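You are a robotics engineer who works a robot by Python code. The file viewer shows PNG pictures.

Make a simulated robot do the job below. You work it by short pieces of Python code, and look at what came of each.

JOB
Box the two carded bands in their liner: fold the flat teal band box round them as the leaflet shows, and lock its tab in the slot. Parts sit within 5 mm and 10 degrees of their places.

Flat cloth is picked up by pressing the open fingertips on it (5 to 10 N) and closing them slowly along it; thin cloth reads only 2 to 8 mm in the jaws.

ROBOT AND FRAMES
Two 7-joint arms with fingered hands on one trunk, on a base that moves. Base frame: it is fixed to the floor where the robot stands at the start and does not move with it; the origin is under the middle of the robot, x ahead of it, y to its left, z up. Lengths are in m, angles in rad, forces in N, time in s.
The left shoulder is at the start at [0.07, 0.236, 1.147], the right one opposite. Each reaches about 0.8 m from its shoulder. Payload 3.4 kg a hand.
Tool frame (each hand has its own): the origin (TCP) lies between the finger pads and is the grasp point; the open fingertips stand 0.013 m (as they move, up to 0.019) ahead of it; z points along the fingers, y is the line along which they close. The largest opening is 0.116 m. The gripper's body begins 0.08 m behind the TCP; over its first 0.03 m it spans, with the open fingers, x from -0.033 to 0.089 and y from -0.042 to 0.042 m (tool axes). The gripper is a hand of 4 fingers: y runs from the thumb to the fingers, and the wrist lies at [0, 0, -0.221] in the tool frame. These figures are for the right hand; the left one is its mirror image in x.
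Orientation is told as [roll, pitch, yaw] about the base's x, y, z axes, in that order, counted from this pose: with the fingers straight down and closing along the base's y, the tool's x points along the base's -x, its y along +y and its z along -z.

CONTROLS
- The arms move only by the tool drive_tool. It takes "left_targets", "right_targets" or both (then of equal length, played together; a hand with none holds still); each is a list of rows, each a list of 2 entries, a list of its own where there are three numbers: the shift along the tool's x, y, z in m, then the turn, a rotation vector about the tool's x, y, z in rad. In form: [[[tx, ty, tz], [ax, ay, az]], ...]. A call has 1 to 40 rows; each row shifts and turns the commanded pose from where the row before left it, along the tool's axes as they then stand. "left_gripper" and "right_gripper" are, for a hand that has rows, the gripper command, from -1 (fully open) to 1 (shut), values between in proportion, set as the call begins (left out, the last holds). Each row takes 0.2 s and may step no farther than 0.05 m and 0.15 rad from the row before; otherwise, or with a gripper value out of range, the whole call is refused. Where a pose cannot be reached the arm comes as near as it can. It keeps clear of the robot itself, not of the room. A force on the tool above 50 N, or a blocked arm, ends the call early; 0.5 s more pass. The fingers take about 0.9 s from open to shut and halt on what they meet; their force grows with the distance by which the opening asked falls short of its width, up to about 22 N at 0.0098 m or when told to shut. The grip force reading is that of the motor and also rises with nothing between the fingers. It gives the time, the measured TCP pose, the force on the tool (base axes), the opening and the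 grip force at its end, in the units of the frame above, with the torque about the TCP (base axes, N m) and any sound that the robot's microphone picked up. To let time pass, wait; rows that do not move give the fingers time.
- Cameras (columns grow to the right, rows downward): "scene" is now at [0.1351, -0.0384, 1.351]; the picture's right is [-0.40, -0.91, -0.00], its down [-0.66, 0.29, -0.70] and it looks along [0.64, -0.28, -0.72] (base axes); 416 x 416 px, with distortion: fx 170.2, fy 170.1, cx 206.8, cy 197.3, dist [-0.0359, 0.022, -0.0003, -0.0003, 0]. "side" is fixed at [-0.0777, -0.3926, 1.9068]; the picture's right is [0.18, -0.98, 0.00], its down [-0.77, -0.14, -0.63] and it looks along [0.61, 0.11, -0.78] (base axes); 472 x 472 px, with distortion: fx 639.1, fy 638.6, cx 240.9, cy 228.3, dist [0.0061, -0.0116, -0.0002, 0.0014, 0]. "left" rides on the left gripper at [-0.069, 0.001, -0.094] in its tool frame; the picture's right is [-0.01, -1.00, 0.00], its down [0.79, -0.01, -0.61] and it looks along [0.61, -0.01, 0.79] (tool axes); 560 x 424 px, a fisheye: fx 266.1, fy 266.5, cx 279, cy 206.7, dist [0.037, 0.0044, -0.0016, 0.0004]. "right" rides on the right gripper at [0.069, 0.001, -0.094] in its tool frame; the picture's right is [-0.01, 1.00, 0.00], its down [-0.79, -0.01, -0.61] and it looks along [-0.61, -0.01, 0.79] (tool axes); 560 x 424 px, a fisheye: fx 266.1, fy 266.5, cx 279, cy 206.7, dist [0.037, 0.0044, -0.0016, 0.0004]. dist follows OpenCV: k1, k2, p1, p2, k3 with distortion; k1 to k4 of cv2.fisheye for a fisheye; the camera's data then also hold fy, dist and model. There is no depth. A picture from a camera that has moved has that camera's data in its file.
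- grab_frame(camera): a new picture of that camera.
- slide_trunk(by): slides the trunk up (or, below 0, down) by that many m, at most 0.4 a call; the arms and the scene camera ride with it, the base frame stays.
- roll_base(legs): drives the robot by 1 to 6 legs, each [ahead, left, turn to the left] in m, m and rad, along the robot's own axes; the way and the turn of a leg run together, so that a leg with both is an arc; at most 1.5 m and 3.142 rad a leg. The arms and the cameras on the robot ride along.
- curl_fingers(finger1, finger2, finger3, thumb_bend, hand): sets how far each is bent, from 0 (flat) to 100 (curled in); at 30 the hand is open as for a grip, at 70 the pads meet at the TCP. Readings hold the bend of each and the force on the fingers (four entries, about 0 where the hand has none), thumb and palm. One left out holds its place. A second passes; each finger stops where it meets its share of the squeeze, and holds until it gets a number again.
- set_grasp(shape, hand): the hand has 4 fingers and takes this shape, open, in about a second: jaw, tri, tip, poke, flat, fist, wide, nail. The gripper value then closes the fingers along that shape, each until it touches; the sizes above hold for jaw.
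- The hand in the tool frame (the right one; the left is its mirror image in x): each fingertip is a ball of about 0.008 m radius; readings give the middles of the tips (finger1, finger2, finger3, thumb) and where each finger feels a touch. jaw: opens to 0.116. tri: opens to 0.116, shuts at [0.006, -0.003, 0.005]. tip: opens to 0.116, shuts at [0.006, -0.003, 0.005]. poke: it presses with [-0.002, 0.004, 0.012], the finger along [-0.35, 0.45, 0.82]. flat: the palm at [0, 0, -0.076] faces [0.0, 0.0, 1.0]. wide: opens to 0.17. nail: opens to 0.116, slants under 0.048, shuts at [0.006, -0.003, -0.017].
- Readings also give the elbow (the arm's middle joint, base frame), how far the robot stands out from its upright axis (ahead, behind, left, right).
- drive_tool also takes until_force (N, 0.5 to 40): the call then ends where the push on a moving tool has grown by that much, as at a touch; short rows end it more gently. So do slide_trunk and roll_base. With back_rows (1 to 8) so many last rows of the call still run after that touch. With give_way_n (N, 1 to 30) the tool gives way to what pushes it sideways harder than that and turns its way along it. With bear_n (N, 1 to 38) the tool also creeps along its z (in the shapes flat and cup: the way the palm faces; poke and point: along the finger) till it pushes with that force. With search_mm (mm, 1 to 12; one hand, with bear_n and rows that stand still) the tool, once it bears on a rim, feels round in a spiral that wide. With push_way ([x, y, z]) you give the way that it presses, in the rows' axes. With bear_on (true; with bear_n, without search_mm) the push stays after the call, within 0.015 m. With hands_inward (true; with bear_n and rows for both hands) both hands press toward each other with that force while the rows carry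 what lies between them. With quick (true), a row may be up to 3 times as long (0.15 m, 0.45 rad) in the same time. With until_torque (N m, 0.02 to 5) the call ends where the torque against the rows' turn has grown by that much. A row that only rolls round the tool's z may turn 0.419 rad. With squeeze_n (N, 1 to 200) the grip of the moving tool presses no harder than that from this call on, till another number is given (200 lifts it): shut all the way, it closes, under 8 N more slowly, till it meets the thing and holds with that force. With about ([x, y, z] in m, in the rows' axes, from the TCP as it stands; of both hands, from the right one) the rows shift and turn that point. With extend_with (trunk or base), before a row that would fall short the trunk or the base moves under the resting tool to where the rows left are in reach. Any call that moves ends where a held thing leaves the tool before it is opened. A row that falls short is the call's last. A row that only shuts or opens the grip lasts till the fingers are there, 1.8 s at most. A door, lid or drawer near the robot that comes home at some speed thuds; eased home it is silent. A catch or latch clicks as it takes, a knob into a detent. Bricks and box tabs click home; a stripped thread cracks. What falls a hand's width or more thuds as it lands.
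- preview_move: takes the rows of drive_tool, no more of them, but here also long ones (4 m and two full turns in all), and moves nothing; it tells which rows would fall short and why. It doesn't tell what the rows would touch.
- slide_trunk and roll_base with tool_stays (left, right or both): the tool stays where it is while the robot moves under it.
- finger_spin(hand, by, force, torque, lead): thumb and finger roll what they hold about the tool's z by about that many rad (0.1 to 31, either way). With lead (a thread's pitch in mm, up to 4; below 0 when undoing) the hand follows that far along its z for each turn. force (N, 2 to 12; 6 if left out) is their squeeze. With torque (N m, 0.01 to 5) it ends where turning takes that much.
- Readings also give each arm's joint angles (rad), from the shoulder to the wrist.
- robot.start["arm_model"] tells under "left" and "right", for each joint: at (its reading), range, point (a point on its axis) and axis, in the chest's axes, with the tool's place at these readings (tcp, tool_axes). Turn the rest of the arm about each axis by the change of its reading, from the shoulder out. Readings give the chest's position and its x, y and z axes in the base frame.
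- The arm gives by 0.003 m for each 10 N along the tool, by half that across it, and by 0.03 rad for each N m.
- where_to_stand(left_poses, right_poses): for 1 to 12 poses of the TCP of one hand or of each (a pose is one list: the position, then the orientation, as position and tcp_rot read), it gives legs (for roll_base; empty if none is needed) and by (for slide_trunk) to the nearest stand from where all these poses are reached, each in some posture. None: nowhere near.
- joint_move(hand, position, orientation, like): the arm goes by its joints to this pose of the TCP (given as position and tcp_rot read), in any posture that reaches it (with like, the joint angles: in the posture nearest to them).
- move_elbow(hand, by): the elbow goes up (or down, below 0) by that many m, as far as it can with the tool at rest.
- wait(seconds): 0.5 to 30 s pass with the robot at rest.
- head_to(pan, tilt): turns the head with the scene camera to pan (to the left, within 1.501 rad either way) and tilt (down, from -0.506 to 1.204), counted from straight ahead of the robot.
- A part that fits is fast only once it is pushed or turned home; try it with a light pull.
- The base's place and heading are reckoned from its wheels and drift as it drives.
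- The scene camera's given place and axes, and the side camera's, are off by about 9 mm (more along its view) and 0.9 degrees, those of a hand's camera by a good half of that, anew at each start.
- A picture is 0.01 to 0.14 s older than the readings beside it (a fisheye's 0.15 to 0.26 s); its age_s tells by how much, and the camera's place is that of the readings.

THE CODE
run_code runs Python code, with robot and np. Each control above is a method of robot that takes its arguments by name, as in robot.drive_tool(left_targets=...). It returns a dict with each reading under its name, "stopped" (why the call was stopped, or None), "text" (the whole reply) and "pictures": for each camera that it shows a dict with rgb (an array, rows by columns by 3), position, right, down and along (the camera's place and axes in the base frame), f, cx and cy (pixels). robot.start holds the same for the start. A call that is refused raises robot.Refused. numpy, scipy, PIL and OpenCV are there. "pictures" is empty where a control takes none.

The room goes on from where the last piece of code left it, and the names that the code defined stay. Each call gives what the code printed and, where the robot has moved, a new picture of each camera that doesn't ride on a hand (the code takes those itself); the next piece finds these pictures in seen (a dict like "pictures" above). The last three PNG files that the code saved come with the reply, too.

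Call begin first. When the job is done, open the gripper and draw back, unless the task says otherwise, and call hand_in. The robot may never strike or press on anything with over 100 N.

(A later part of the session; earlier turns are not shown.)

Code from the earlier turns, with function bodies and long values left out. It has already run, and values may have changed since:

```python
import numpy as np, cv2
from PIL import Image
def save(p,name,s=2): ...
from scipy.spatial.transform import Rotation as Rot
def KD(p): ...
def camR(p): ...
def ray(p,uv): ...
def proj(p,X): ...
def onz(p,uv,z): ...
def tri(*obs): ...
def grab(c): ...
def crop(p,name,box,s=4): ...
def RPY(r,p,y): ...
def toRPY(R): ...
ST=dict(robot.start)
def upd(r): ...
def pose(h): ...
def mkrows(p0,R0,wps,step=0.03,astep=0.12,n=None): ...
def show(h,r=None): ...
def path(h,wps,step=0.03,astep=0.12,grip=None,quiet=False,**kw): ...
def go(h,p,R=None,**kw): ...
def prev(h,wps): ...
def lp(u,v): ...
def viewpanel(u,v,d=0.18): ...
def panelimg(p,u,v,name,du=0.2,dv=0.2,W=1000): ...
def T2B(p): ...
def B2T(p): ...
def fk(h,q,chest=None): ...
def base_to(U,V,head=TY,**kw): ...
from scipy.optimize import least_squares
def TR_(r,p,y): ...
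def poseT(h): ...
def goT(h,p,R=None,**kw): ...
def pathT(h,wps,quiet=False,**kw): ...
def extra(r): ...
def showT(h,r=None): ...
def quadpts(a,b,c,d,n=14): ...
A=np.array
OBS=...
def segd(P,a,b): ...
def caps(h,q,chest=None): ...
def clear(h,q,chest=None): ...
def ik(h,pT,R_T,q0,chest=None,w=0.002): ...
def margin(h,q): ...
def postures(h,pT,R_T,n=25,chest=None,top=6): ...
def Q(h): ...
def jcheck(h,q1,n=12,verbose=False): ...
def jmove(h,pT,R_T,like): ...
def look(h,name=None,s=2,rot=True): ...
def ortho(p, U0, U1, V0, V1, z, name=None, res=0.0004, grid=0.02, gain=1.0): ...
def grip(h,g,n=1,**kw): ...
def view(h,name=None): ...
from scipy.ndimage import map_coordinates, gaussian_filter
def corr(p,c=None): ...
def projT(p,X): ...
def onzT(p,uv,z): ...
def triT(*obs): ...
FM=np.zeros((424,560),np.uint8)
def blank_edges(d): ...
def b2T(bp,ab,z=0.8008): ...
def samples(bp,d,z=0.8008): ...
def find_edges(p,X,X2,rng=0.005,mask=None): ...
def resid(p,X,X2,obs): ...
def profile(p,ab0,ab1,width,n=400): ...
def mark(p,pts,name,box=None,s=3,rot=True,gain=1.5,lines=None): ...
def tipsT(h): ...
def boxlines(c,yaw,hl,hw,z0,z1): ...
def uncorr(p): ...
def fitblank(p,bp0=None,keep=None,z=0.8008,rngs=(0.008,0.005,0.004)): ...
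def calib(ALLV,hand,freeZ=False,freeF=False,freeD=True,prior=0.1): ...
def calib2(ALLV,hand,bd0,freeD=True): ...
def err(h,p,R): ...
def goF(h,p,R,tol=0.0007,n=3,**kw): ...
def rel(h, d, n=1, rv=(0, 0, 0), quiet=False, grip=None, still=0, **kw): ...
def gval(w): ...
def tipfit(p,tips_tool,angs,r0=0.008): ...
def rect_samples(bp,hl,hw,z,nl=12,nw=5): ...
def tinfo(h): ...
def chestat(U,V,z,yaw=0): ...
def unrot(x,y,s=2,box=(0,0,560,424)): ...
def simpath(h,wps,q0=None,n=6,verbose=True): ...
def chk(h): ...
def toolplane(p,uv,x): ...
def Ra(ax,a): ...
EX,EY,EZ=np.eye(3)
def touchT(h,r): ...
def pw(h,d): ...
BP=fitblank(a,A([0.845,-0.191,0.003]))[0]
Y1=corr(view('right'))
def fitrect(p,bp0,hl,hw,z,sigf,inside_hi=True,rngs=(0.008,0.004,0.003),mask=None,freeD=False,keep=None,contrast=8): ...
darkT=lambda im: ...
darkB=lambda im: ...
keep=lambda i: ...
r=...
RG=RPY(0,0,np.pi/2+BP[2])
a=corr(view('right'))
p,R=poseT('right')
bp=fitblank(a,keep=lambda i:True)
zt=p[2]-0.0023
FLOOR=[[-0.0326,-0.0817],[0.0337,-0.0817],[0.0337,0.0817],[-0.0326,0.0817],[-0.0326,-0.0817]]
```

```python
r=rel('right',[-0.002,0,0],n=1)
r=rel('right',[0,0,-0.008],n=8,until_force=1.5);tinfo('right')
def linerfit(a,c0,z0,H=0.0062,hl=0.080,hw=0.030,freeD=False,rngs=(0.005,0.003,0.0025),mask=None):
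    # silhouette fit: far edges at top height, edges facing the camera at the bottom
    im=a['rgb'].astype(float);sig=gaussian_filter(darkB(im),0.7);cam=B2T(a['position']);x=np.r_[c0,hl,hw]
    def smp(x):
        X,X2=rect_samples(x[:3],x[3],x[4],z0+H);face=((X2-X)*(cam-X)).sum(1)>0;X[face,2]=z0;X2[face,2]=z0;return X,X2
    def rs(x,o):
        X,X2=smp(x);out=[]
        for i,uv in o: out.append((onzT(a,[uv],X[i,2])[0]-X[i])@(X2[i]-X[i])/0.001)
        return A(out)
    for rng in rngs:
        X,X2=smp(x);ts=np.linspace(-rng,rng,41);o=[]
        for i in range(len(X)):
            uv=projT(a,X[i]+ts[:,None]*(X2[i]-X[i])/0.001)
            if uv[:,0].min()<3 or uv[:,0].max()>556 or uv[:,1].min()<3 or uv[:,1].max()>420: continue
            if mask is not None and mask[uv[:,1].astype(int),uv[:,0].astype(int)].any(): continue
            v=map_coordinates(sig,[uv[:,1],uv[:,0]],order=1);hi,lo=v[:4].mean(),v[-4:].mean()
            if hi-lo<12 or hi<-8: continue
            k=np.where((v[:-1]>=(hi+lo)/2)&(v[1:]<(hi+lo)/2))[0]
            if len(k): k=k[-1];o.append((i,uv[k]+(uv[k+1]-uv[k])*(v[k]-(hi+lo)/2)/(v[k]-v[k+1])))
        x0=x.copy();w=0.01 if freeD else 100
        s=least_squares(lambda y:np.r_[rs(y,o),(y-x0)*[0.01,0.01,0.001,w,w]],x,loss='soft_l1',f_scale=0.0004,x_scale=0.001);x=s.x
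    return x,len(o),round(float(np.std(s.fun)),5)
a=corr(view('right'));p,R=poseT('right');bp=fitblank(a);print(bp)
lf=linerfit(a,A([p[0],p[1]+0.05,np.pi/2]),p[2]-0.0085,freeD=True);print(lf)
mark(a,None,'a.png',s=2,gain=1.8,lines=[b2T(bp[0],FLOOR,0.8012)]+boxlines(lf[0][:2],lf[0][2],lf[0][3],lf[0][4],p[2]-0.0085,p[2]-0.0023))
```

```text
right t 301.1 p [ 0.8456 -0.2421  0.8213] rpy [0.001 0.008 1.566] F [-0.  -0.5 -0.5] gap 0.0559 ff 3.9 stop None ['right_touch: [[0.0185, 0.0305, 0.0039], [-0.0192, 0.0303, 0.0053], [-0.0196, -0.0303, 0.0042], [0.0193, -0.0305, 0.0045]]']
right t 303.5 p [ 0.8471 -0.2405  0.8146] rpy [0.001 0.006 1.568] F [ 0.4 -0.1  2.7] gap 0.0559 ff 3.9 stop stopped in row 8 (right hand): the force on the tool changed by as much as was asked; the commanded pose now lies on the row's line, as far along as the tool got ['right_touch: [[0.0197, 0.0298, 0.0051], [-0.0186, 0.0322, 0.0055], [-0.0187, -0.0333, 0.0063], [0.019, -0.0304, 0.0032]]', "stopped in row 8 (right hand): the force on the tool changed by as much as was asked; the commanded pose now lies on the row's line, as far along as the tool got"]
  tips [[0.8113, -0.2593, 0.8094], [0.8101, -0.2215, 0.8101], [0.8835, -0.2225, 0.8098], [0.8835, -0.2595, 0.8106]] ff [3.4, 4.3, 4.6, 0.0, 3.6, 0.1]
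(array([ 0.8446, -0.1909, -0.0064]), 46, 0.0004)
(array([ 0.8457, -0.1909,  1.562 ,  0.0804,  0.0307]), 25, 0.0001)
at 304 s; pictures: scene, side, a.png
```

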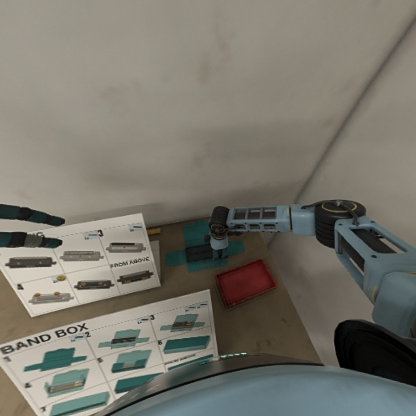

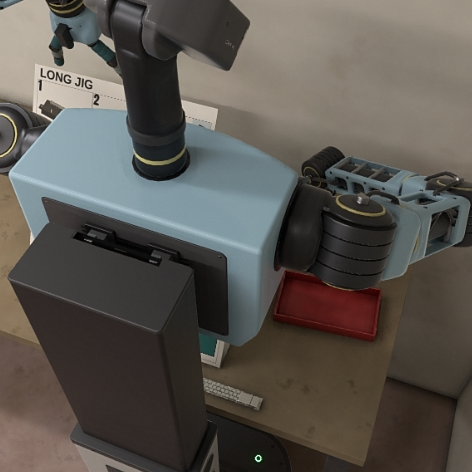

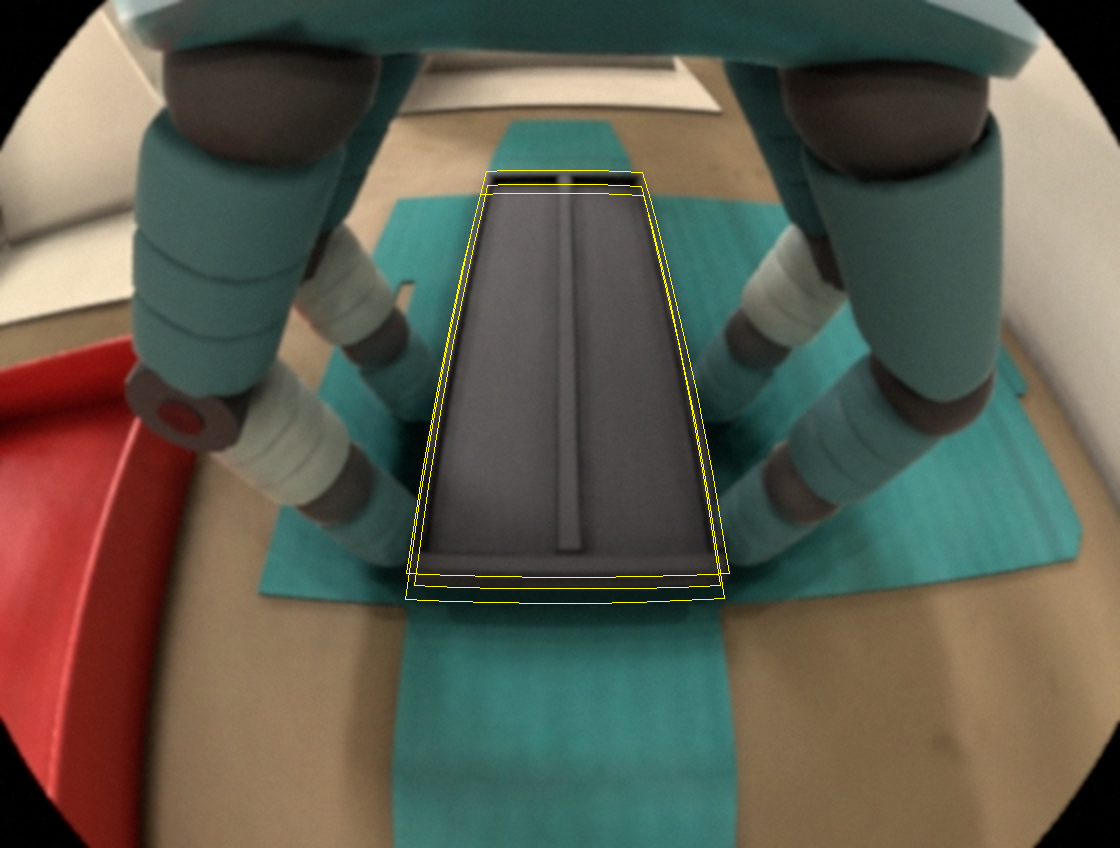

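```python
grip('right',gval(0.0615),n=3);grip('right',gval(0.07),n=3)
rel('right',[0,0,0.02],n=4)
goT('right',[0.846,-0.21,0.88],RG,grip=-1)
a=corr(view('right'));bp=fitblank(a);print(bp);lf=linerfit(a,A([0.846,-0.191,np.pi/2]),0.8012,freeD=True,mask=FM);print(lf)
ortho(a,0.77,0.93,-0.31,-0.07,0.8012,'a.png',res=0.0002,gain=1.8,grid=0.02)
goT('right',[0.86,-0.19,0.89],RPY(0,0,0))
a=corr(view('right'));bp=fitblank(a);print(bp);lf=linerfit(a,A([0.846,-0.191,np.pi/2]),0.8012,freeD=True,mask=FM);print(lf)
ortho(a,0.77,0.93,-0.31,-0.07,0.8012,'b.png',res=0.0002,gain=1.8,grid=0.02)
```

```text
right t 305.8 p [ 0.847  -0.2406  0.8145] rpy [0.001 0.006 1.568] F [-0.7  0.6  0.5] gap 0.0609 ff 0.1 stop None ['left_mean force: [0.0, -0.16, -0.02]', 'right_mean force: [-0.09, -0.02, 1.4]', 'right_touch: [-, [-0.0235, 0.043, 0.0123], [-0.0219, -0.0433, 0.0136], -]']
right t 306.8 p [ 0.8471 -0.2406  0.8142] rpy [0.001 0.006 1.568] F [0.1 0.1 0.4] gap 0.0696 ff 0.0 stop None ['left_mean force: [-0.2, 0.08, -0.24]', 'right_mean force: [-0.1, -0.21, 0.77]']
right t 308.0 p [ 0.8452 -0.2403  0.8337] rpy [0.001 0.006 1.568] F [ 0.1 -0.6 -0.6] gap 0.0696 ff 0.0 stop None []
right t 309.2 p [ 0.8456 -0.2097  0.8827] rpy [0.003 0.006 1.574] F [-0.5 -0.6 -1.2] gap 0.1154 ff 0.0 stop None []
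(array([ 0.846 , -0.1908, -0.0047]), 63, 0.00031)
(array([ 0.8473, -0.1911,  1.5648,  0.0815,  0.0305]), 33, 0.00013)
right t 313.0 p [ 0.8617 -0.191   0.8889] rpy [ 0.    -0.002 -0.002] F [ 0.5 -0.5 -0.6] gap 0.1154 ff 0.0 stop None []
(array([ 0.8456, -0.193 , -0.0034]), 70, 0.00018)
(array([ 0.8468, -0.1932,  1.5665,  0.0807,  0.0302]), 34, 7e-05)
at 313 s; pictures: scene, side, a.png, b.png
```

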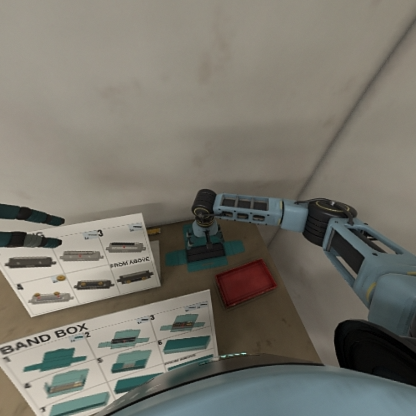

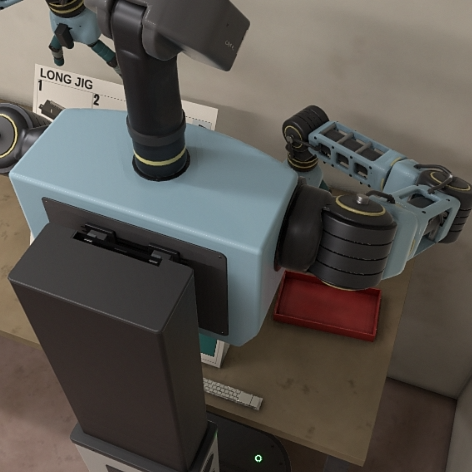

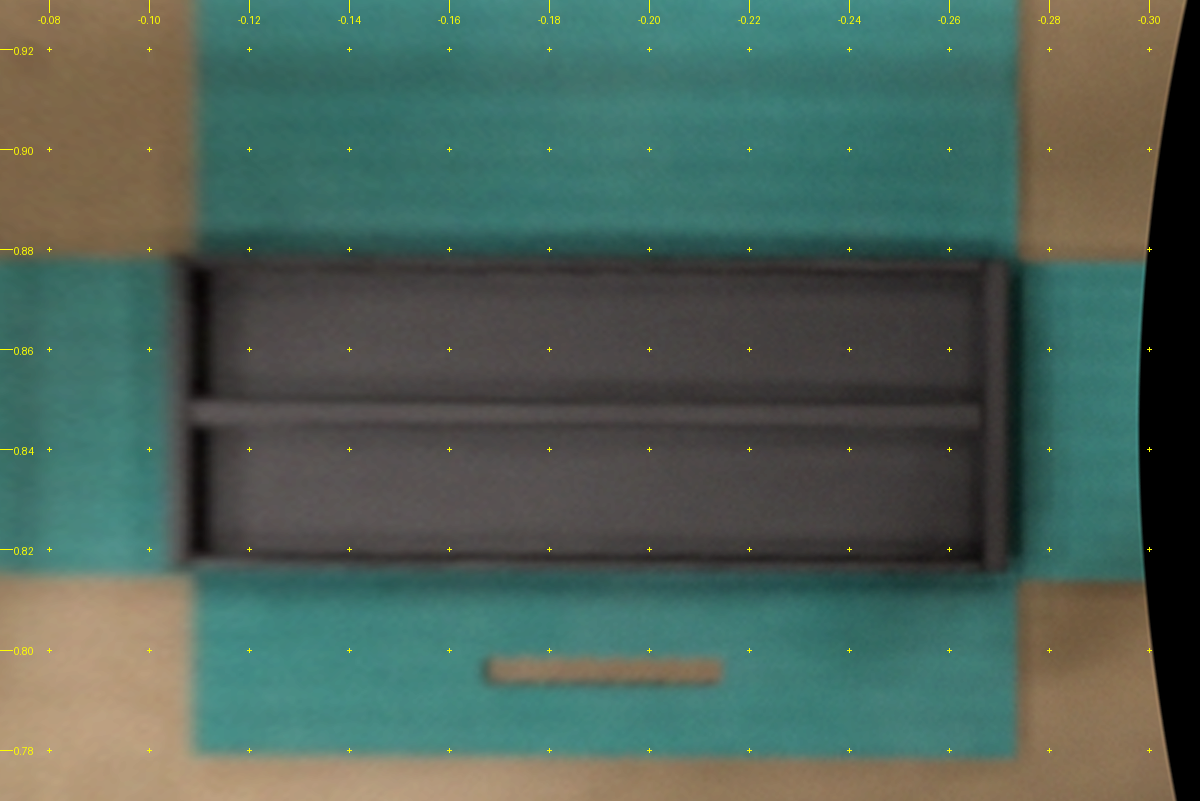

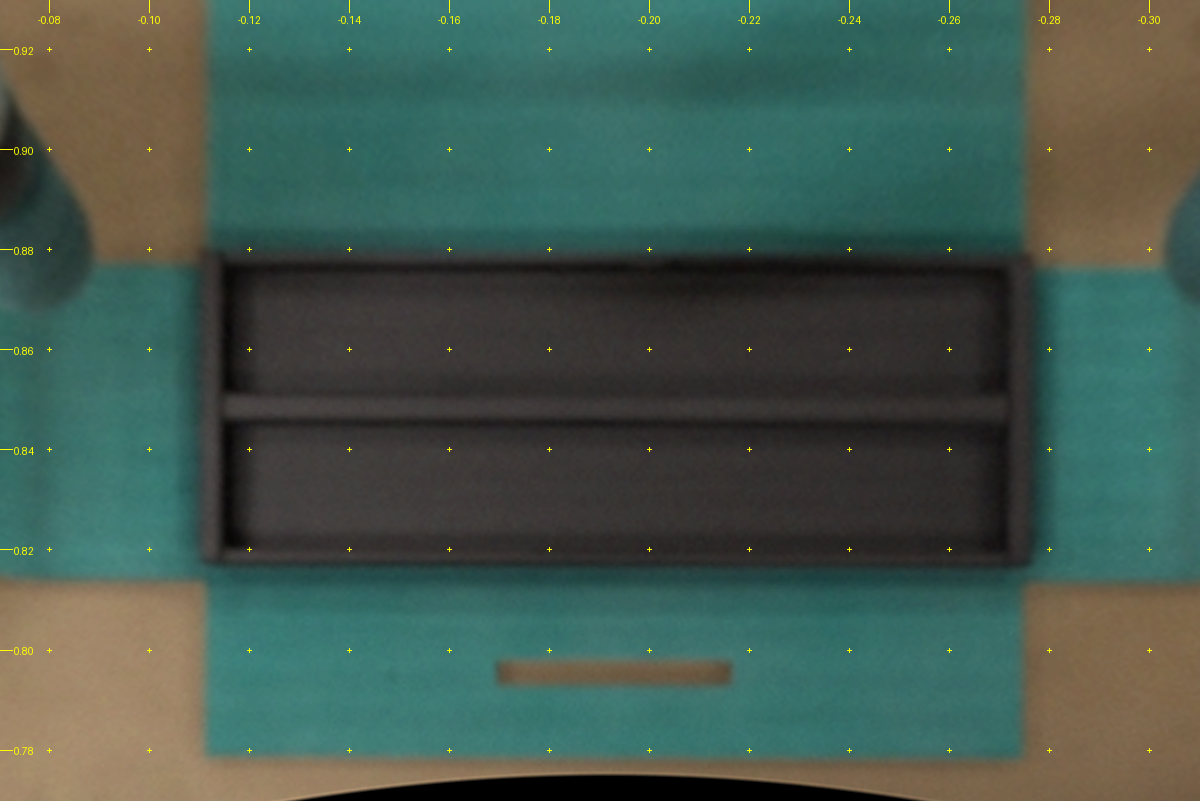

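```python
BP=A([0.846,-0.192,-0.003])
print('tray',onzT(a,[(0,0)],0.83))
goF('right',[0.921,-0.192,0.83],RPY(0,0,0));chk('right')
r=rel('right',[0,0,-0.02],n=14,until_force=2)
r=rel('right',[0,0,0],n=4,bear_n=5);print(touchT('right',r))
r=rel('right',[0.002,-0.03,0],n=8,bear_n=5)
a=corr(view('right'));bp=fitblank(a,BP+[0.002,-0.03,0]);print(bp)
mark(a,None,'a.png',s=2,gain=1.6,lines=[b2T(bp[0],FLOOR,0.8012)])
```

```text
tray [[ 0.7347 -0.3783  0.83  ]]
right t 316.0 p [ 0.9206 -0.1917  0.8288] rpy [0.001 0.006 0.002] F [ 0.1 -0.3 -0.2] gap 0.1154 ff 0.0 stop None []
   q [ 1.    0.26 -1.47  1.08 -2.03  1.28  2.44] (np.float64(0.046), 'wrist-wall')
right t 319.2 p [ 0.9211 -0.1918  0.8137] rpy [0.001 0.008 0.002] F [1.  0.4 0.7] gap 0.1149 ff 0.0 stop stopped in row 14 (right hand): the force on the tool changed by as much as was asked; the commanded pose now lies on the row's line, as far along as the tool got ["stopped in row 14 (right hand): the force on the tool changed by as much as was asked; the commanded pose now lies on the row's line, as far along as the tool got"]
right t 320.3 p [ 0.9202 -0.191   0.8127] rpy [0.001 0.006 0.002] F [-0.1  0.3  5.9] gap 0.1155 ff 0.0 stop None ['left_mean force: [-0.14, -0.02, -0.17]', 'right_mean force: [-0.06, -0.57, 3.6]', 'right_touch: [[0.0179, 0.0661, 0.0125], [-0.0194, 0.0658, 0.0116], [-0.019, -0.0668, 0.0116], [0.018, -0.0656, 0.0109]]']
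[[0.9021, -0.1249, 0.8004], [0.9394, -0.1251, 0.801], [0.9392, -0.2577, 0.8009], [0.9022, -0.2566, 0.8018]]
right t 322.5 p [ 0.9228 -0.2201  0.813 ] rpy [0.006 0.006 0.   ] F [-0.6  3.6  4.8] gap 0.1154 ff 0.2 stop None ['right_touch: [[0.0189, 0.0661, 0.0117], [-0.0191, 0.0665, 0.0119], [-0.0192, -0.0663, 0.0111], [0.019, -0.0665, 0.0109]]']
(array([ 0.8471, -0.2208, -0.0022]), 22, 0.00036)
at 323 s; pictures: scene, side, a.png
```

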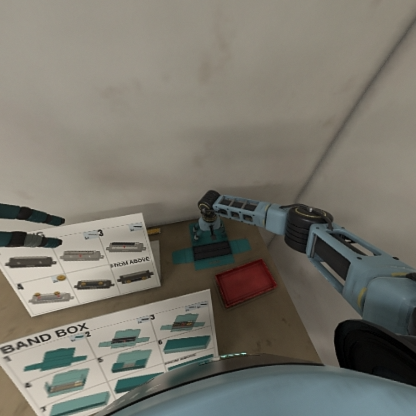

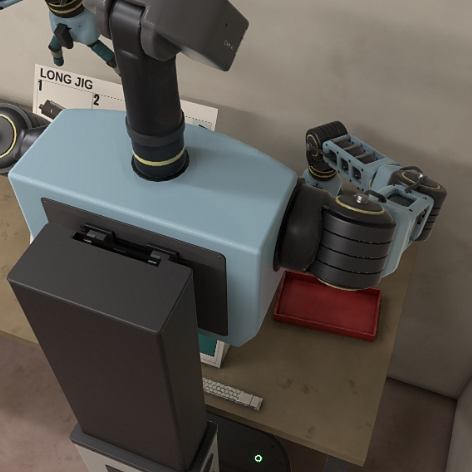

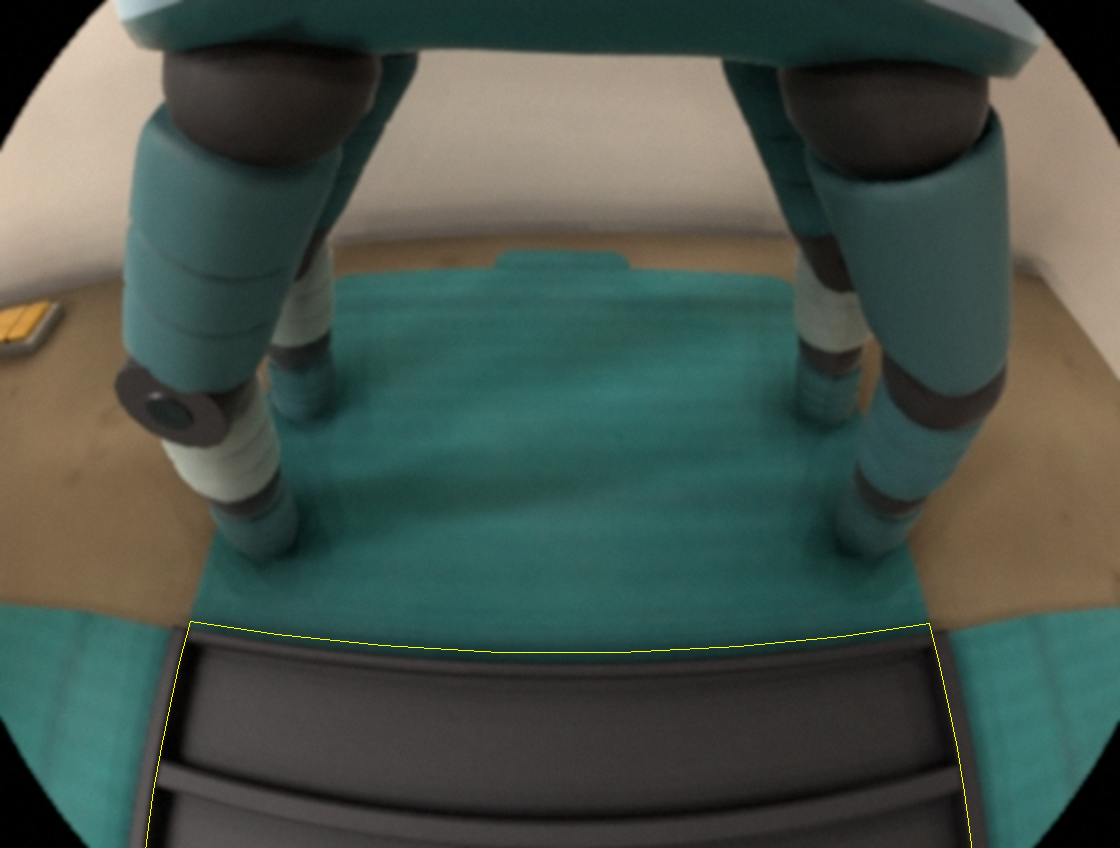

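```python
r=rel('right',[0.004,-0.06,0],n=15,bear_n=4)
rel('right',[0,0.0005,0.02],n=4)
goT('right',[0.85,-0.29,0.90],RPY(0,0,0))
a=corr(view('right'));bp=fitblank(a,BP+[0.005,-0.089,0]);print(bp);BP=bp[0]
lf=linerfit(a,A([BP[0],BP[1],np.pi/2]),0.8012,mask=FM);print(lf)
mark(a,None,'a.png',s=2,gain=1.6,lines=[b2T(bp[0],FLOOR,0.8012)])
Ry=Ra(EY,-0.25)@Ra(EX,0.35)@RPY(0,0,np.pi/2)
print(Ry@A([[0.019,0.008,0.005],[-0.019,0.008,0.005],[-0.019,-0.008,0.005],[0.019,-0.008,0.005]]).T)
simpath('right',[([0.93,-0.1,0.88],Ry),([0.995,0.028,0.84],Ry),([0.995,0.028,0.828],Ry)])
```

```text
right t 326.7 p [ 0.9271 -0.2809  0.8143] rpy [ 0.002  0.005 -0.001] F [-1.1  1.5  3.8] gap 0.1157 ff 0.0 stop None ['right_touch: [[0.019, 0.0661, 0.0119], -, [-0.0192, -0.0658, 0.0104], [0.0188, -0.0661, 0.0119]]']
right t 328.1 p [ 0.926  -0.2814  0.8312] rpy [0.007 0.008 0.001] F [0.7 0.1 0.7] gap 0.1157 ff 0.0 stop None []
right t 329.4 p [ 0.8519 -0.2893  0.8983] rpy [-0.004 -0.003 -0.001] F [-0.5 -0.7  0.1] gap 0.1157 ff 0.1 stop None []
(array([ 0.8536, -0.277 , -0.0073]), 78, 0.00025)
(array([ 0.8551, -0.2772,  1.5578,  0.08  ,  0.03  ]), 34, 0.00025)
[[-0.005  -0.0082  0.0073  0.0105]
 [-0.0161  0.0196  0.0196 -0.0161]
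 [-0.0128 -0.0002  0.0037 -0.0089]]
[ 0.93 -0.1   0.88] 0.0 [ 1.1   0.37 -1.6   1.38 -2.04  0.88  1.07] 0.77 (np.float64(0.076), 'fing-wall') worst (np.float64(0.076), 'fing-wall')
[0.995 0.028 0.84 ] 0.0233 [ 1.06 -0.38 -1.55  0.25 -1.75  0.73  0.58] 0.02 (np.float64(-0.002), 'wrist-leaflet') worst (np.float64(-0.002), 'wrist-leaflet')
[0.995 0.028 0.828] 0.0279 [ 1.04 -0.38 -1.57  0.24 -1.75  0.7   0.57] 0.02 (np.float64(-0.001), 'wrist-leaflet') worst (np.float64(-0.002), 'wrist-leaflet')
at 330 s; pictures: scene, side, a.png
```

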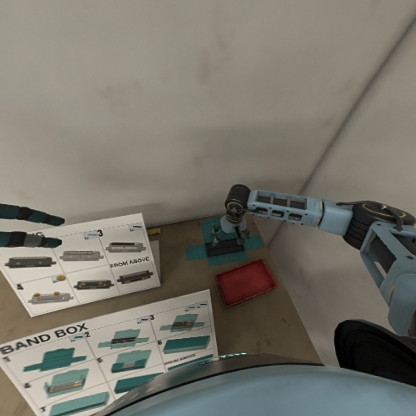

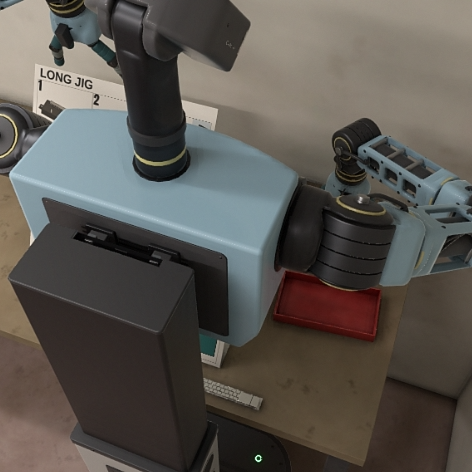

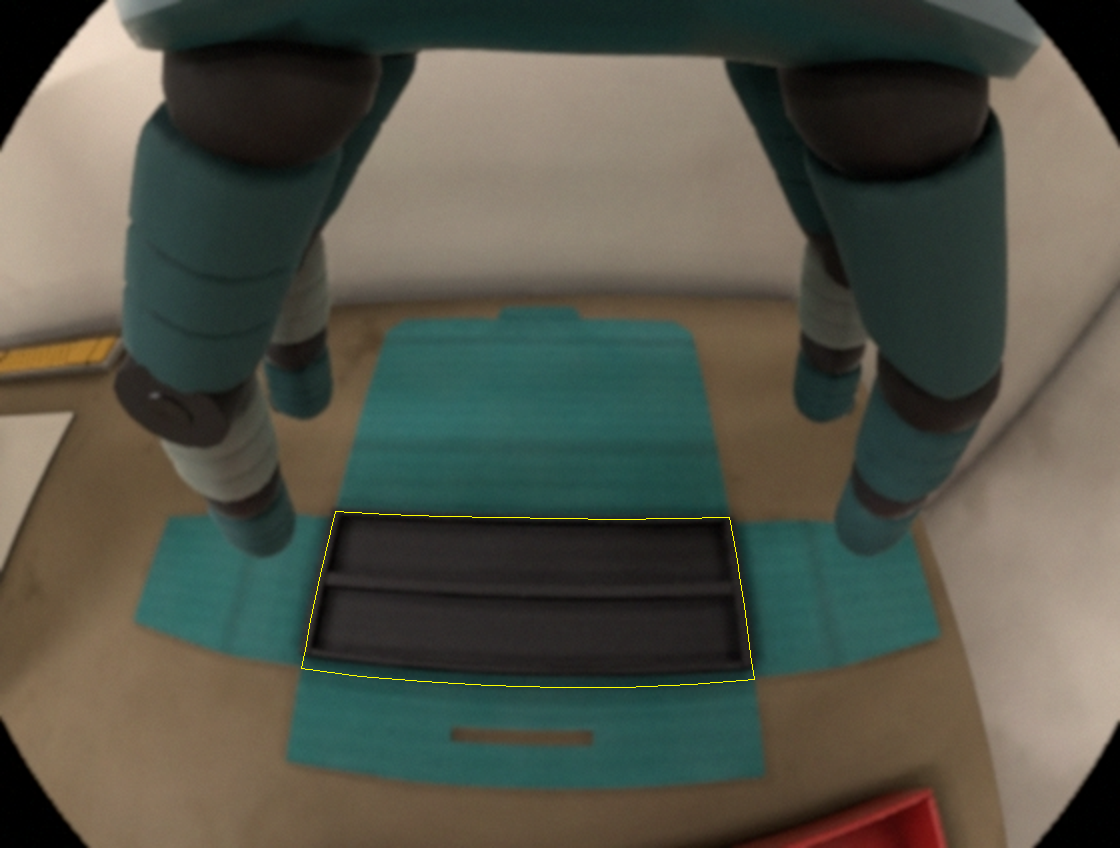

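```python
ims=[]
for b in [(30,100,100,100),(50,100,100,100),(70,100,100,100),(0,0,0,0)]:
    r=upd(robot.curl_fingers(finger1=b[0],finger2=b[1],finger3=b[2],thumb_bend=b[3],hand='right'));upd(robot.wait(seconds=1))
    print(b,ST['right_bend'],ST['right_fingertips'],ST['right_finger forces']);ims.append(grab('right')['rgb'][::-1,::-1])
for s in ['poke','tip']:
    upd(robot.set_grasp(shape=s,hand='right'));upd(robot.wait(seconds=1));print(s,ST['right_bend'],ST['right_fingertips']);ims.append(grab('right')['rgb'][::-1,::-1])
Image.fromarray(np.clip(np.vstack([np.hstack(ims[:2]),np.hstack(ims[2:4]),np.hstack(ims[4:6])])*1.6,0,255).astype(np.uint8)).save('a.png')
```

```text
(30, 100, 100, 100) [30.0, 44.0, 44.0, 64.0] [[0.0196, 0.0665, 0.0056], [-0.0189, 0.046, 0.0091], [-0.0181, -0.0446, 0.01], [0.0181, -0.0288, 0.01]] [0.0, 0.0, 0.1, 0.0, 0.0, 0.1]
(50, 100, 100, 100) [39.0, 59.0, 60.0, 82.0] [[0.0194, 0.053, 0.0074], [-0.0192, 0.0212, 0.0065], [-0.0191, -0.0207, 0.0084], [0.0176, 0.0095, -0.0044]] [0.0, 0.1, 0.0, 0.0, 0.0, 0.1]
(70, 100, 100, 100) [53.0, 71.0, 71.0, 100.0] [[0.019, 0.032, 0.0071], [-0.0188, 0.0069, 0.0025], [-0.0188, -0.0066, 0.0045], [0.0176, 0.0235, -0.0218]] [0.0, 0.1, 0.1, 0.1, 0.0, 0.0]
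(0, 0, 0, 0) [39.0, 57.0, 57.0, 76.0] [[0.0186, 0.0533, 0.0071], [-0.0191, 0.0267, 0.0085], [-0.0187, -0.0252, 0.0085], [0.0174, -0.0024, 0.0012]] [0.0, 0.0, 0.0, 0.0, 0.1, 0.0]
poke [73.0, 73.0, 73.0, 26.0] [[0.0188, 0.0123, -0.0205], [-0.0193, 0.0132, -0.0205], [-0.0187, -0.0126, -0.0217], [0.0007, 0.0001, 0.0062]]
tip [30.0, 30.0, 30.0, 30.0] [[0.0189, 0.0654, 0.0048], [-0.0183, 0.0664, 0.0047], [-0.0191, -0.0657, 0.005], [0.0188, -0.0657, 0.0034]]
at 344 s; pictures: scene, side, a.png
```

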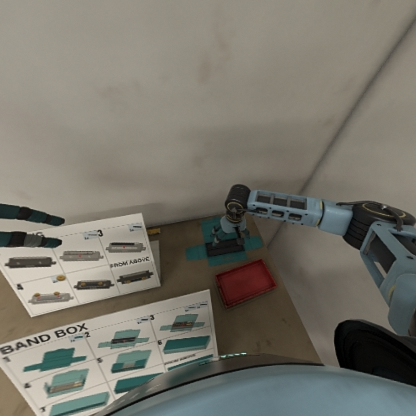

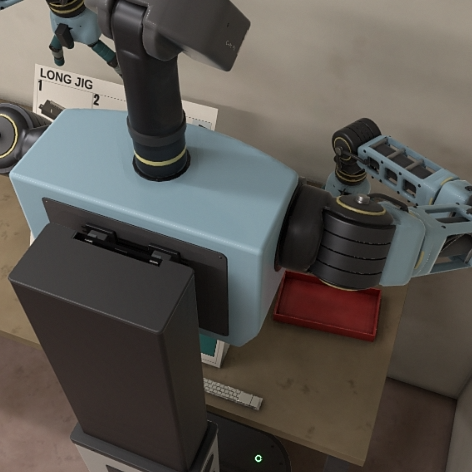

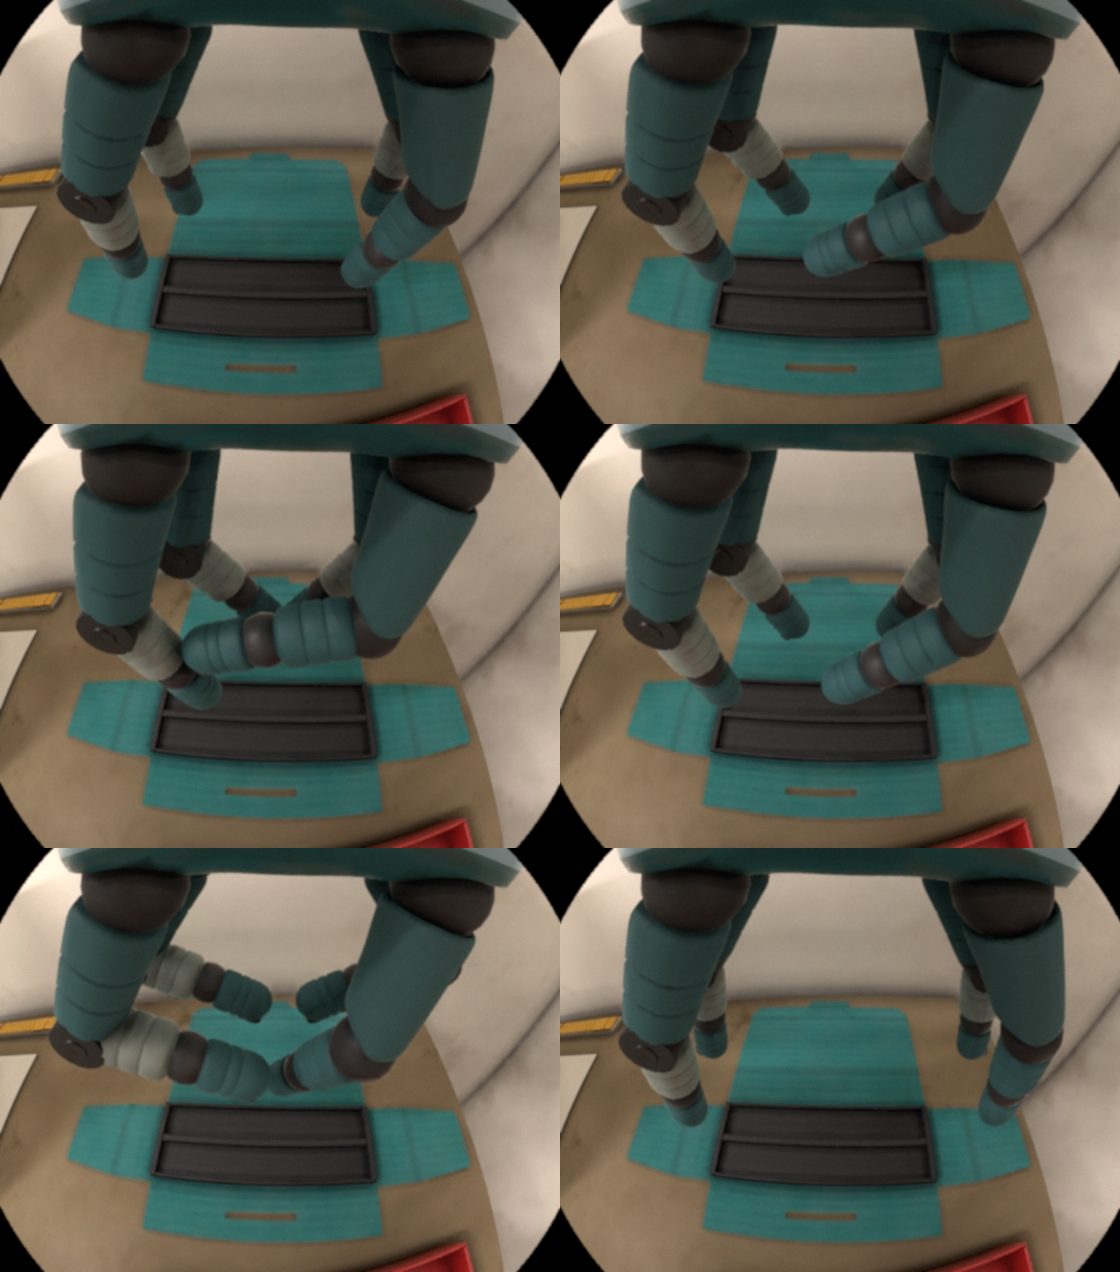

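```python
upd(robot.set_grasp(shape='jaw',hand='right'))
ortho(Y1,0.95,1.03,-0.03,0.17,0.809,'b.png',res=0.0002,gain=1.6,grid=0.01)
def handpts(p,R,gap):
    y=gap/2+0.008;yp=0.034+0.17*gap;P=[]
    for sx in(1,-1):
        for sy in(1,-1): P+=[([sx*0.019,sy*y,0.005],0.008),([sx*0.019,sy*yp,-0.044],0.012),([sx*0.025,sy*0.034,-0.09],0.009)]
    return [(R@A(q)+p,r) for q,r in P]
F1=A([0.019,0,0.005])
for psi,th,pt in [(-0.2,0.55,-0.1),(-0.3,0.6,-0.05),(-0.25,0.65,-0.1)]:
    R=Ra(EY,pt)@Ra(EZ,psi)@Ra(EX,th)@RPY(0,0,np.pi/2);P=A([0.988,0.016,0.811])-R@F1
    hp=handpts(P,R,0.036);print(psi,th,pt,P,'wall',round(1.036-max(q[0]+r for q,r in hp),4),'tips',hp[0][0],hp[3][0])
    for ch in [(0.4126,-0.118,1.21),(0.4126,-0.03,1.25),(0.4126,0.0,1.28)]:
        c=chestat(*ch);q,e=ik('right',P,R,Q('right'),c);print('    ',ch,round(e,4),q.round(2),clear('right',q,c),[ (n,round(segd(OBS,a_,b_)-r,3)) for n,a_,b_,r in caps('right',q,c)[:4]])
```

```text
-0.2 0.55 -0.1 [0.9893 0.0293 0.8254] wall 0.0017 tips [0.9626 0.0212 0.8085] [1.0134 0.0108 0.8135]
     (0.4126, -0.118, 1.21) 0.0004 [ 1.08 -0.25 -1.27  0.48 -1.81  0.85  0.72] (np.float64(0.016), 'fing-wall') [('upper', np.float64(0.057)), ('fore', np.float64(0.06)), ('wrist', np.float64(0.04)), ('neck', np.float64(0.068))]
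     (0.4126, -0.03, 1.25) 0.0002 [ 0.98  0.06 -1.29  0.78 -1.79  0.83  0.7 ] (np.float64(0.016), 'fing-wall') [('upper', np.float64(0.049)), ('fore', np.float64(0.059)), ('wrist', np.float64(0.041)), ('neck', np.float64(0.068))]
     (0.4126, 0.0, 1.28) 0.0002 [ 0.92  0.09 -1.25  0.72 -1.75  0.8   0.57] (np.float64(0.016), 'fing-wall') [('upper', np.float64(0.041)), ('fore', np.float64(0.055)), ('wrist', np.float64(0.041)), ('neck', np.float64(0.068))]
-0.3 0.6 -0.05 [0.9911 0.0283 0.826 ] wall -0.0003 tips [0.9632 0.0237 0.8098] [1.0128 0.0083 0.8122]
     (0.4126, -0.118, 1.21) 0.0003 [ 1.06 -0.2  -1.27  0.56 -1.81  0.81  0.85] (np.float64(0.014), 'fing-wall') [('upper', np.float64(0.066)), ('fore', np.float64(0.066)), ('wrist', np.float64(0.045)), ('neck', np.float64(0.073))]
     (0.4126, -0.03, 1.25) 0.0001 [ 0.96  0.09 -1.27  0.81 -1.78  0.8   0.79] (np.float64(0.014), 'fing-wall') [('upper', np.float64(0.051)), ('fore', np.float64(0.065)), ('wrist', np.float64(0.045)), ('neck', np.float64(0.073))]
     (0.4126, 0.0, 1.28) 0.0002 [ 0.9   0.11 -1.23  0.75 -1.74  0.77  0.65] (np.float64(0.014), 'fing-wall') [('upper', np.float64(0.041)), ('fore', np.float64(0.055)), ('wrist', np.float64(0.046)), ('neck', np.float64(0.073))]
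-0.25 0.65 -0.1 [0.9894 0.0277 0.8267] wall 0.0034 tips [0.9629 0.0224 0.8085] [1.0131 0.0096 0.8135]
     (0.4126, -0.118, 1.21) 0.0002 [ 1.02 -0.12 -1.28  0.67 -1.8   0.76  0.8 ] (np.float64(0.017), 'fing-wall') [('upper', np.float64(0.08)), ('fore', np.float64(0.074)), ('wrist', np.float64(0.052)), ('neck', np.float64(0.079))]
     (0.4126, -0.03, 1.25) 0.0001 [ 0.92  0.13 -1.25  0.87 -1.75  0.75  0.69] (np.float64(0.017), 'fing-wall') [('upper', np.float64(0.055)), ('fore', np.float64(0.073)), ('wrist', np.float64(0.052)), ('neck', np.float64(0.079))]
     (0.4126, 0.0, 1.28) 0.0002 [ 0.86  0.15 -1.19  0.8  -1.71  0.73  0.53] (np.float64(0.017), 'fing-wall') [('upper', np.float64(0.041)), ('fore', np.float64(0.055)), ('wrist', np.float64(0.053)), ('neck', np.float64(0.079))]
at 345 s; pictures: scene, side, b.png
```

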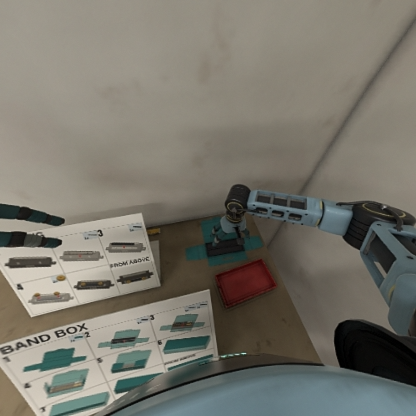

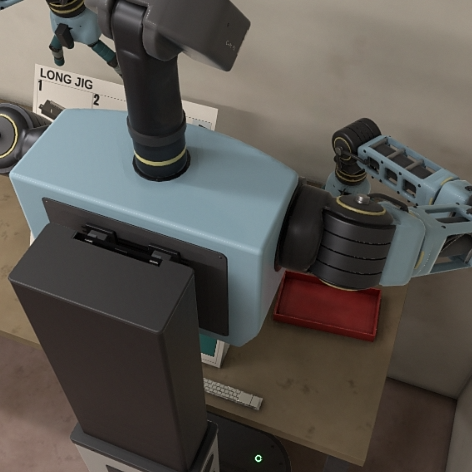

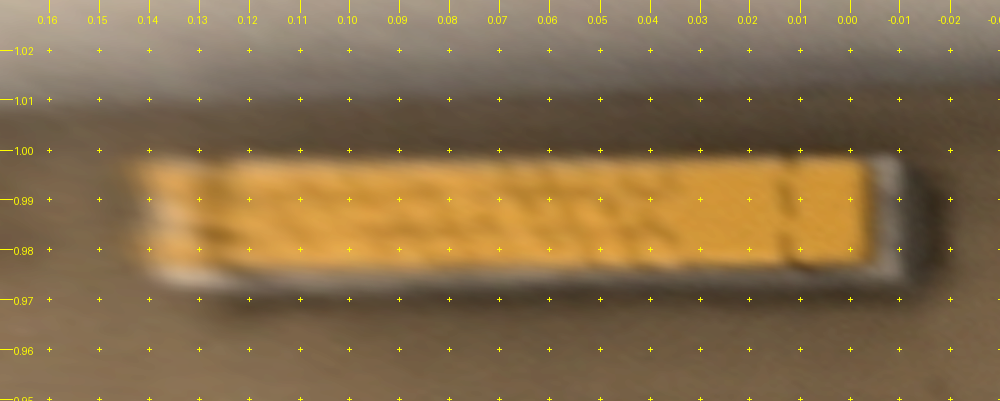

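```python
PD=A([-0.35,0.45,0.82]);PD/=np.linalg.norm(PD);PN_=-(EY-PD*PD[1]);PN_/=np.linalg.norm(PN_);PW=np.cross(PD,PN_);PT=A([0.0007,0,0.006])
def pokepts(s=1):
    P=[(PT-0.019*PD,0.009),(A([0.016,-0.026,-0.04]),0.012)]
    for sx,sy in[(1,1),(-1,1),(-1,-1)]: P+=[(A([sx*0.019,sy*0.0125,-0.0205]),0.009),(A([sx*0.019,sy*0.052,-0.05]),0.013)]
    for sx in(1,-1):
        for sy in(1,-1): P+=[(A([sx*0.025,sy*0.034,-0.09]),0.009),(A([sx*0.025,sy*0.034,-0.12]),0.009)]
    P+=[(A([0.075,0,-0.1]),0.02)]
    return [(q*[s,1,1],r) for q,r in P]
def naildepth(R,s=1): return max(-(R@((7.7*PD+4.8*PN_+k*3*PW)*[s,1,1]))[2] for k in(1,-1))
best=[];c=chestat(0.4126,-0.118,1.21);tipP=A([0.988,0.012,0.818])
for yaw in np.arange(1.7,2.7,0.15):
    for tu in np.arange(0.2,0.85,0.1):
        for tv in np.arange(0.3,0.85,0.1):
            R=Rot.from_rotvec([tv,-tu,0]).as_matrix()@RPY(0,0,yaw);P=tipP-R@PT;hp=[(R@q+P,r) for q,r in pokepts()]
            wall=1.028-max(q[0]+r for q,r in hp);tab=min(q[2]-r for q,r in hp)-0.8;w=P-0.221*R[:,2]
            lf=segd(OBS,w,P)-0.06
            if wall>0.008 and tab>0.012 and lf>0.025: best.append((round(naildepth(R),2),round(yaw,2),round(tu,2),round(tv,2),round(wall,3),round(tab,3),round(lf,3)))
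best.sort();print(*best[:10],sep='\n')
```

```text
(np.float64(6.38), np.float64(1.85), np.float64(0.4), np.float64(0.6), np.float64(0.01), np.float64(0.013), np.float64(0.056))
(np.float64(6.48), np.float64(1.7), np.float64(0.5), np.float64(0.5), np.float64(0.013), np.float64(0.014), np.float64(0.03))
(np.float64(6.5), np.float64(1.85), np.float64(0.5), np.float64(0.5), np.float64(0.017), np.float64(0.012), np.float64(0.03))
(np.float64(6.59), np.float64(2.15), np.float64(0.5), np.float64(0.5), np.float64(0.023), np.float64(0.012), np.float64(0.03))
(np.float64(6.66), np.float64(2.3), np.float64(0.5), np.float64(0.5), np.float64(0.018), np.float64(0.013), np.float64(0.03))
(np.float64(6.73), np.float64(2.0), np.float64(0.3), np.float64(0.6), np.float64(0.009), np.float64(0.017), np.float64(0.066))
(np.float64(6.73), np.float64(2.45), np.float64(0.5), np.float64(0.5), np.float64(0.013), np.float64(0.013), np.float64(0.03))
(np.float64(6.94), np.float64(1.85), np.float64(0.4), np.float64(0.5), np.float64(0.01), np.float64(0.018), np.float64(0.038))
(np.float64(6.96), np.float64(2.0), np.float64(0.4), np.float64(0.5), np.float64(0.016), np.float64(0.017), np.float64(0.038))
(np.float64(7.0), np.float64(2.15), np.float64(0.4), np.float64(0.5), np.float64(0.016), np.float64(0.017), np.float64(0.038))
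at 345 s; pictures: none, as the robot has not moved
```

```python
upd(robot.set_grasp(shape='poke',hand='right'))
goT('right',[0.88,-0.27,0.99],RPY(0,0,1.0))
goT('left',[0.72,0.15,1.31],RPY(0,-0.3,0))
upd(robot.slide_trunk(by=1.21-ST['chest position'][2]));showT('right');showT('left');chk('left')
Rp=Rot.from_rotvec([0.55,-0.43,0]).as_matrix()@RPY(0,0,2.05)
simpath('right',[([0.94,-0.10,0.87],Rp),(A([0.988,0.012,0.84])-Rp@PT,Rp),(A([0.988,0.012,0.818])-Rp@PT,Rp)])
goT('right',[0.93,-0.12,0.88],Rp);chk('right')
goT('right',A([0.984,0.010,0.838])-Rp@PT,Rp,step=0.01,until_force=4);chk('right');tinfo('right')
a=corr(view('right'));mark(a,tipsT('right'),'a.png',s=2,gain=1.6,lines=boxlines((0.9875,0.066),np.pi/2,0.075,0.012,0.8,0.809))
```

```text
right t 349.1 p [ 0.8786 -0.2706  0.9917] rpy [0.003 0.001 0.998] F [ 1.7 -1.4 -0.6] gap 0.0 ff 0.1 stop None []
left t 350.2 p [0.7217 0.1498 1.3096] rpy [ 0.001 -0.298  0.001] F [0.  0.3 0.3] gap 0.1151 ff 0.0 stop None []
right t 351.7 p [ 0.8771 -0.2693  0.9097] rpy [0.001 0.    0.997] F [ 0.7 -0.1 -0.4] gap 0.0 ff 0.0 stop None 
left t 351.7 p [0.7216 0.1504 1.2261] rpy [ 0.001 -0.298  0.001] F [ 0.1 -0.5 -0.5] gap 0.1151 ff 0.1 stop None 
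   q [ 2.36  1.35 -1.43  2.3  -1.05  1.94 -0.52] (np.float64(0.144), 'upper-leaflet')
[ 0.94 -0.1   0.87] 0.0 [ 1.13  0.56 -1.56  1.68 -2.21  0.72  0.81] 0.65 (np.float64(0.071), 'fing-wall') worst (np.float64(0.071), 'fing-wall')
[0.9853 0.0095 0.8448] 0.0 [ 1.13  0.09 -1.56  1.11 -2.13  0.67  0.69] 0.49 (np.float64(0.026), 'fing-wall') worst (np.float64(0.026), 'fing-wall')
[0.9853 0.0095 0.8228] 0.0 [ 1.09  0.06 -1.57  1.04 -2.12  0.62  0.65] 0.47 (np.float64(0.026), 'fing-wall') worst (np.float64(0.026), 'fing-wall')
right t 354.4 p [ 0.9316 -0.1191  0.8794] rpy [-0.657 -0.266  2.144] F [ 0.7 -0.6  0.2] gap 0.0 ff 0.1 stop None []
   q [ 1.1   0.65 -1.52  1.78 -2.22  0.75  0.79] (np.float64(0.082), 'fing-wall')
right t 360.7 p [0.981  0.007  0.8408] rpy [-0.645 -0.272  2.143] F [ 0.1 -0.6  0.6] gap 0.0 ff 0.1 stop None []
   q [ 1.1   0.11 -1.53  1.15 -2.17  0.69  0.69] (np.float64(0.033), 'fing-wall')
  tips [[0.9724, -0.0228, 0.844], [0.9527, 0.0076, 0.8544], [0.9715, 0.0155, 0.8687], [0.9835, 0.0089, 0.836]] ff [0.0, 0.1, 0.0, 0.0, 0.0, 0.0]
at 361 s; pictures: scene, side, a.png
```

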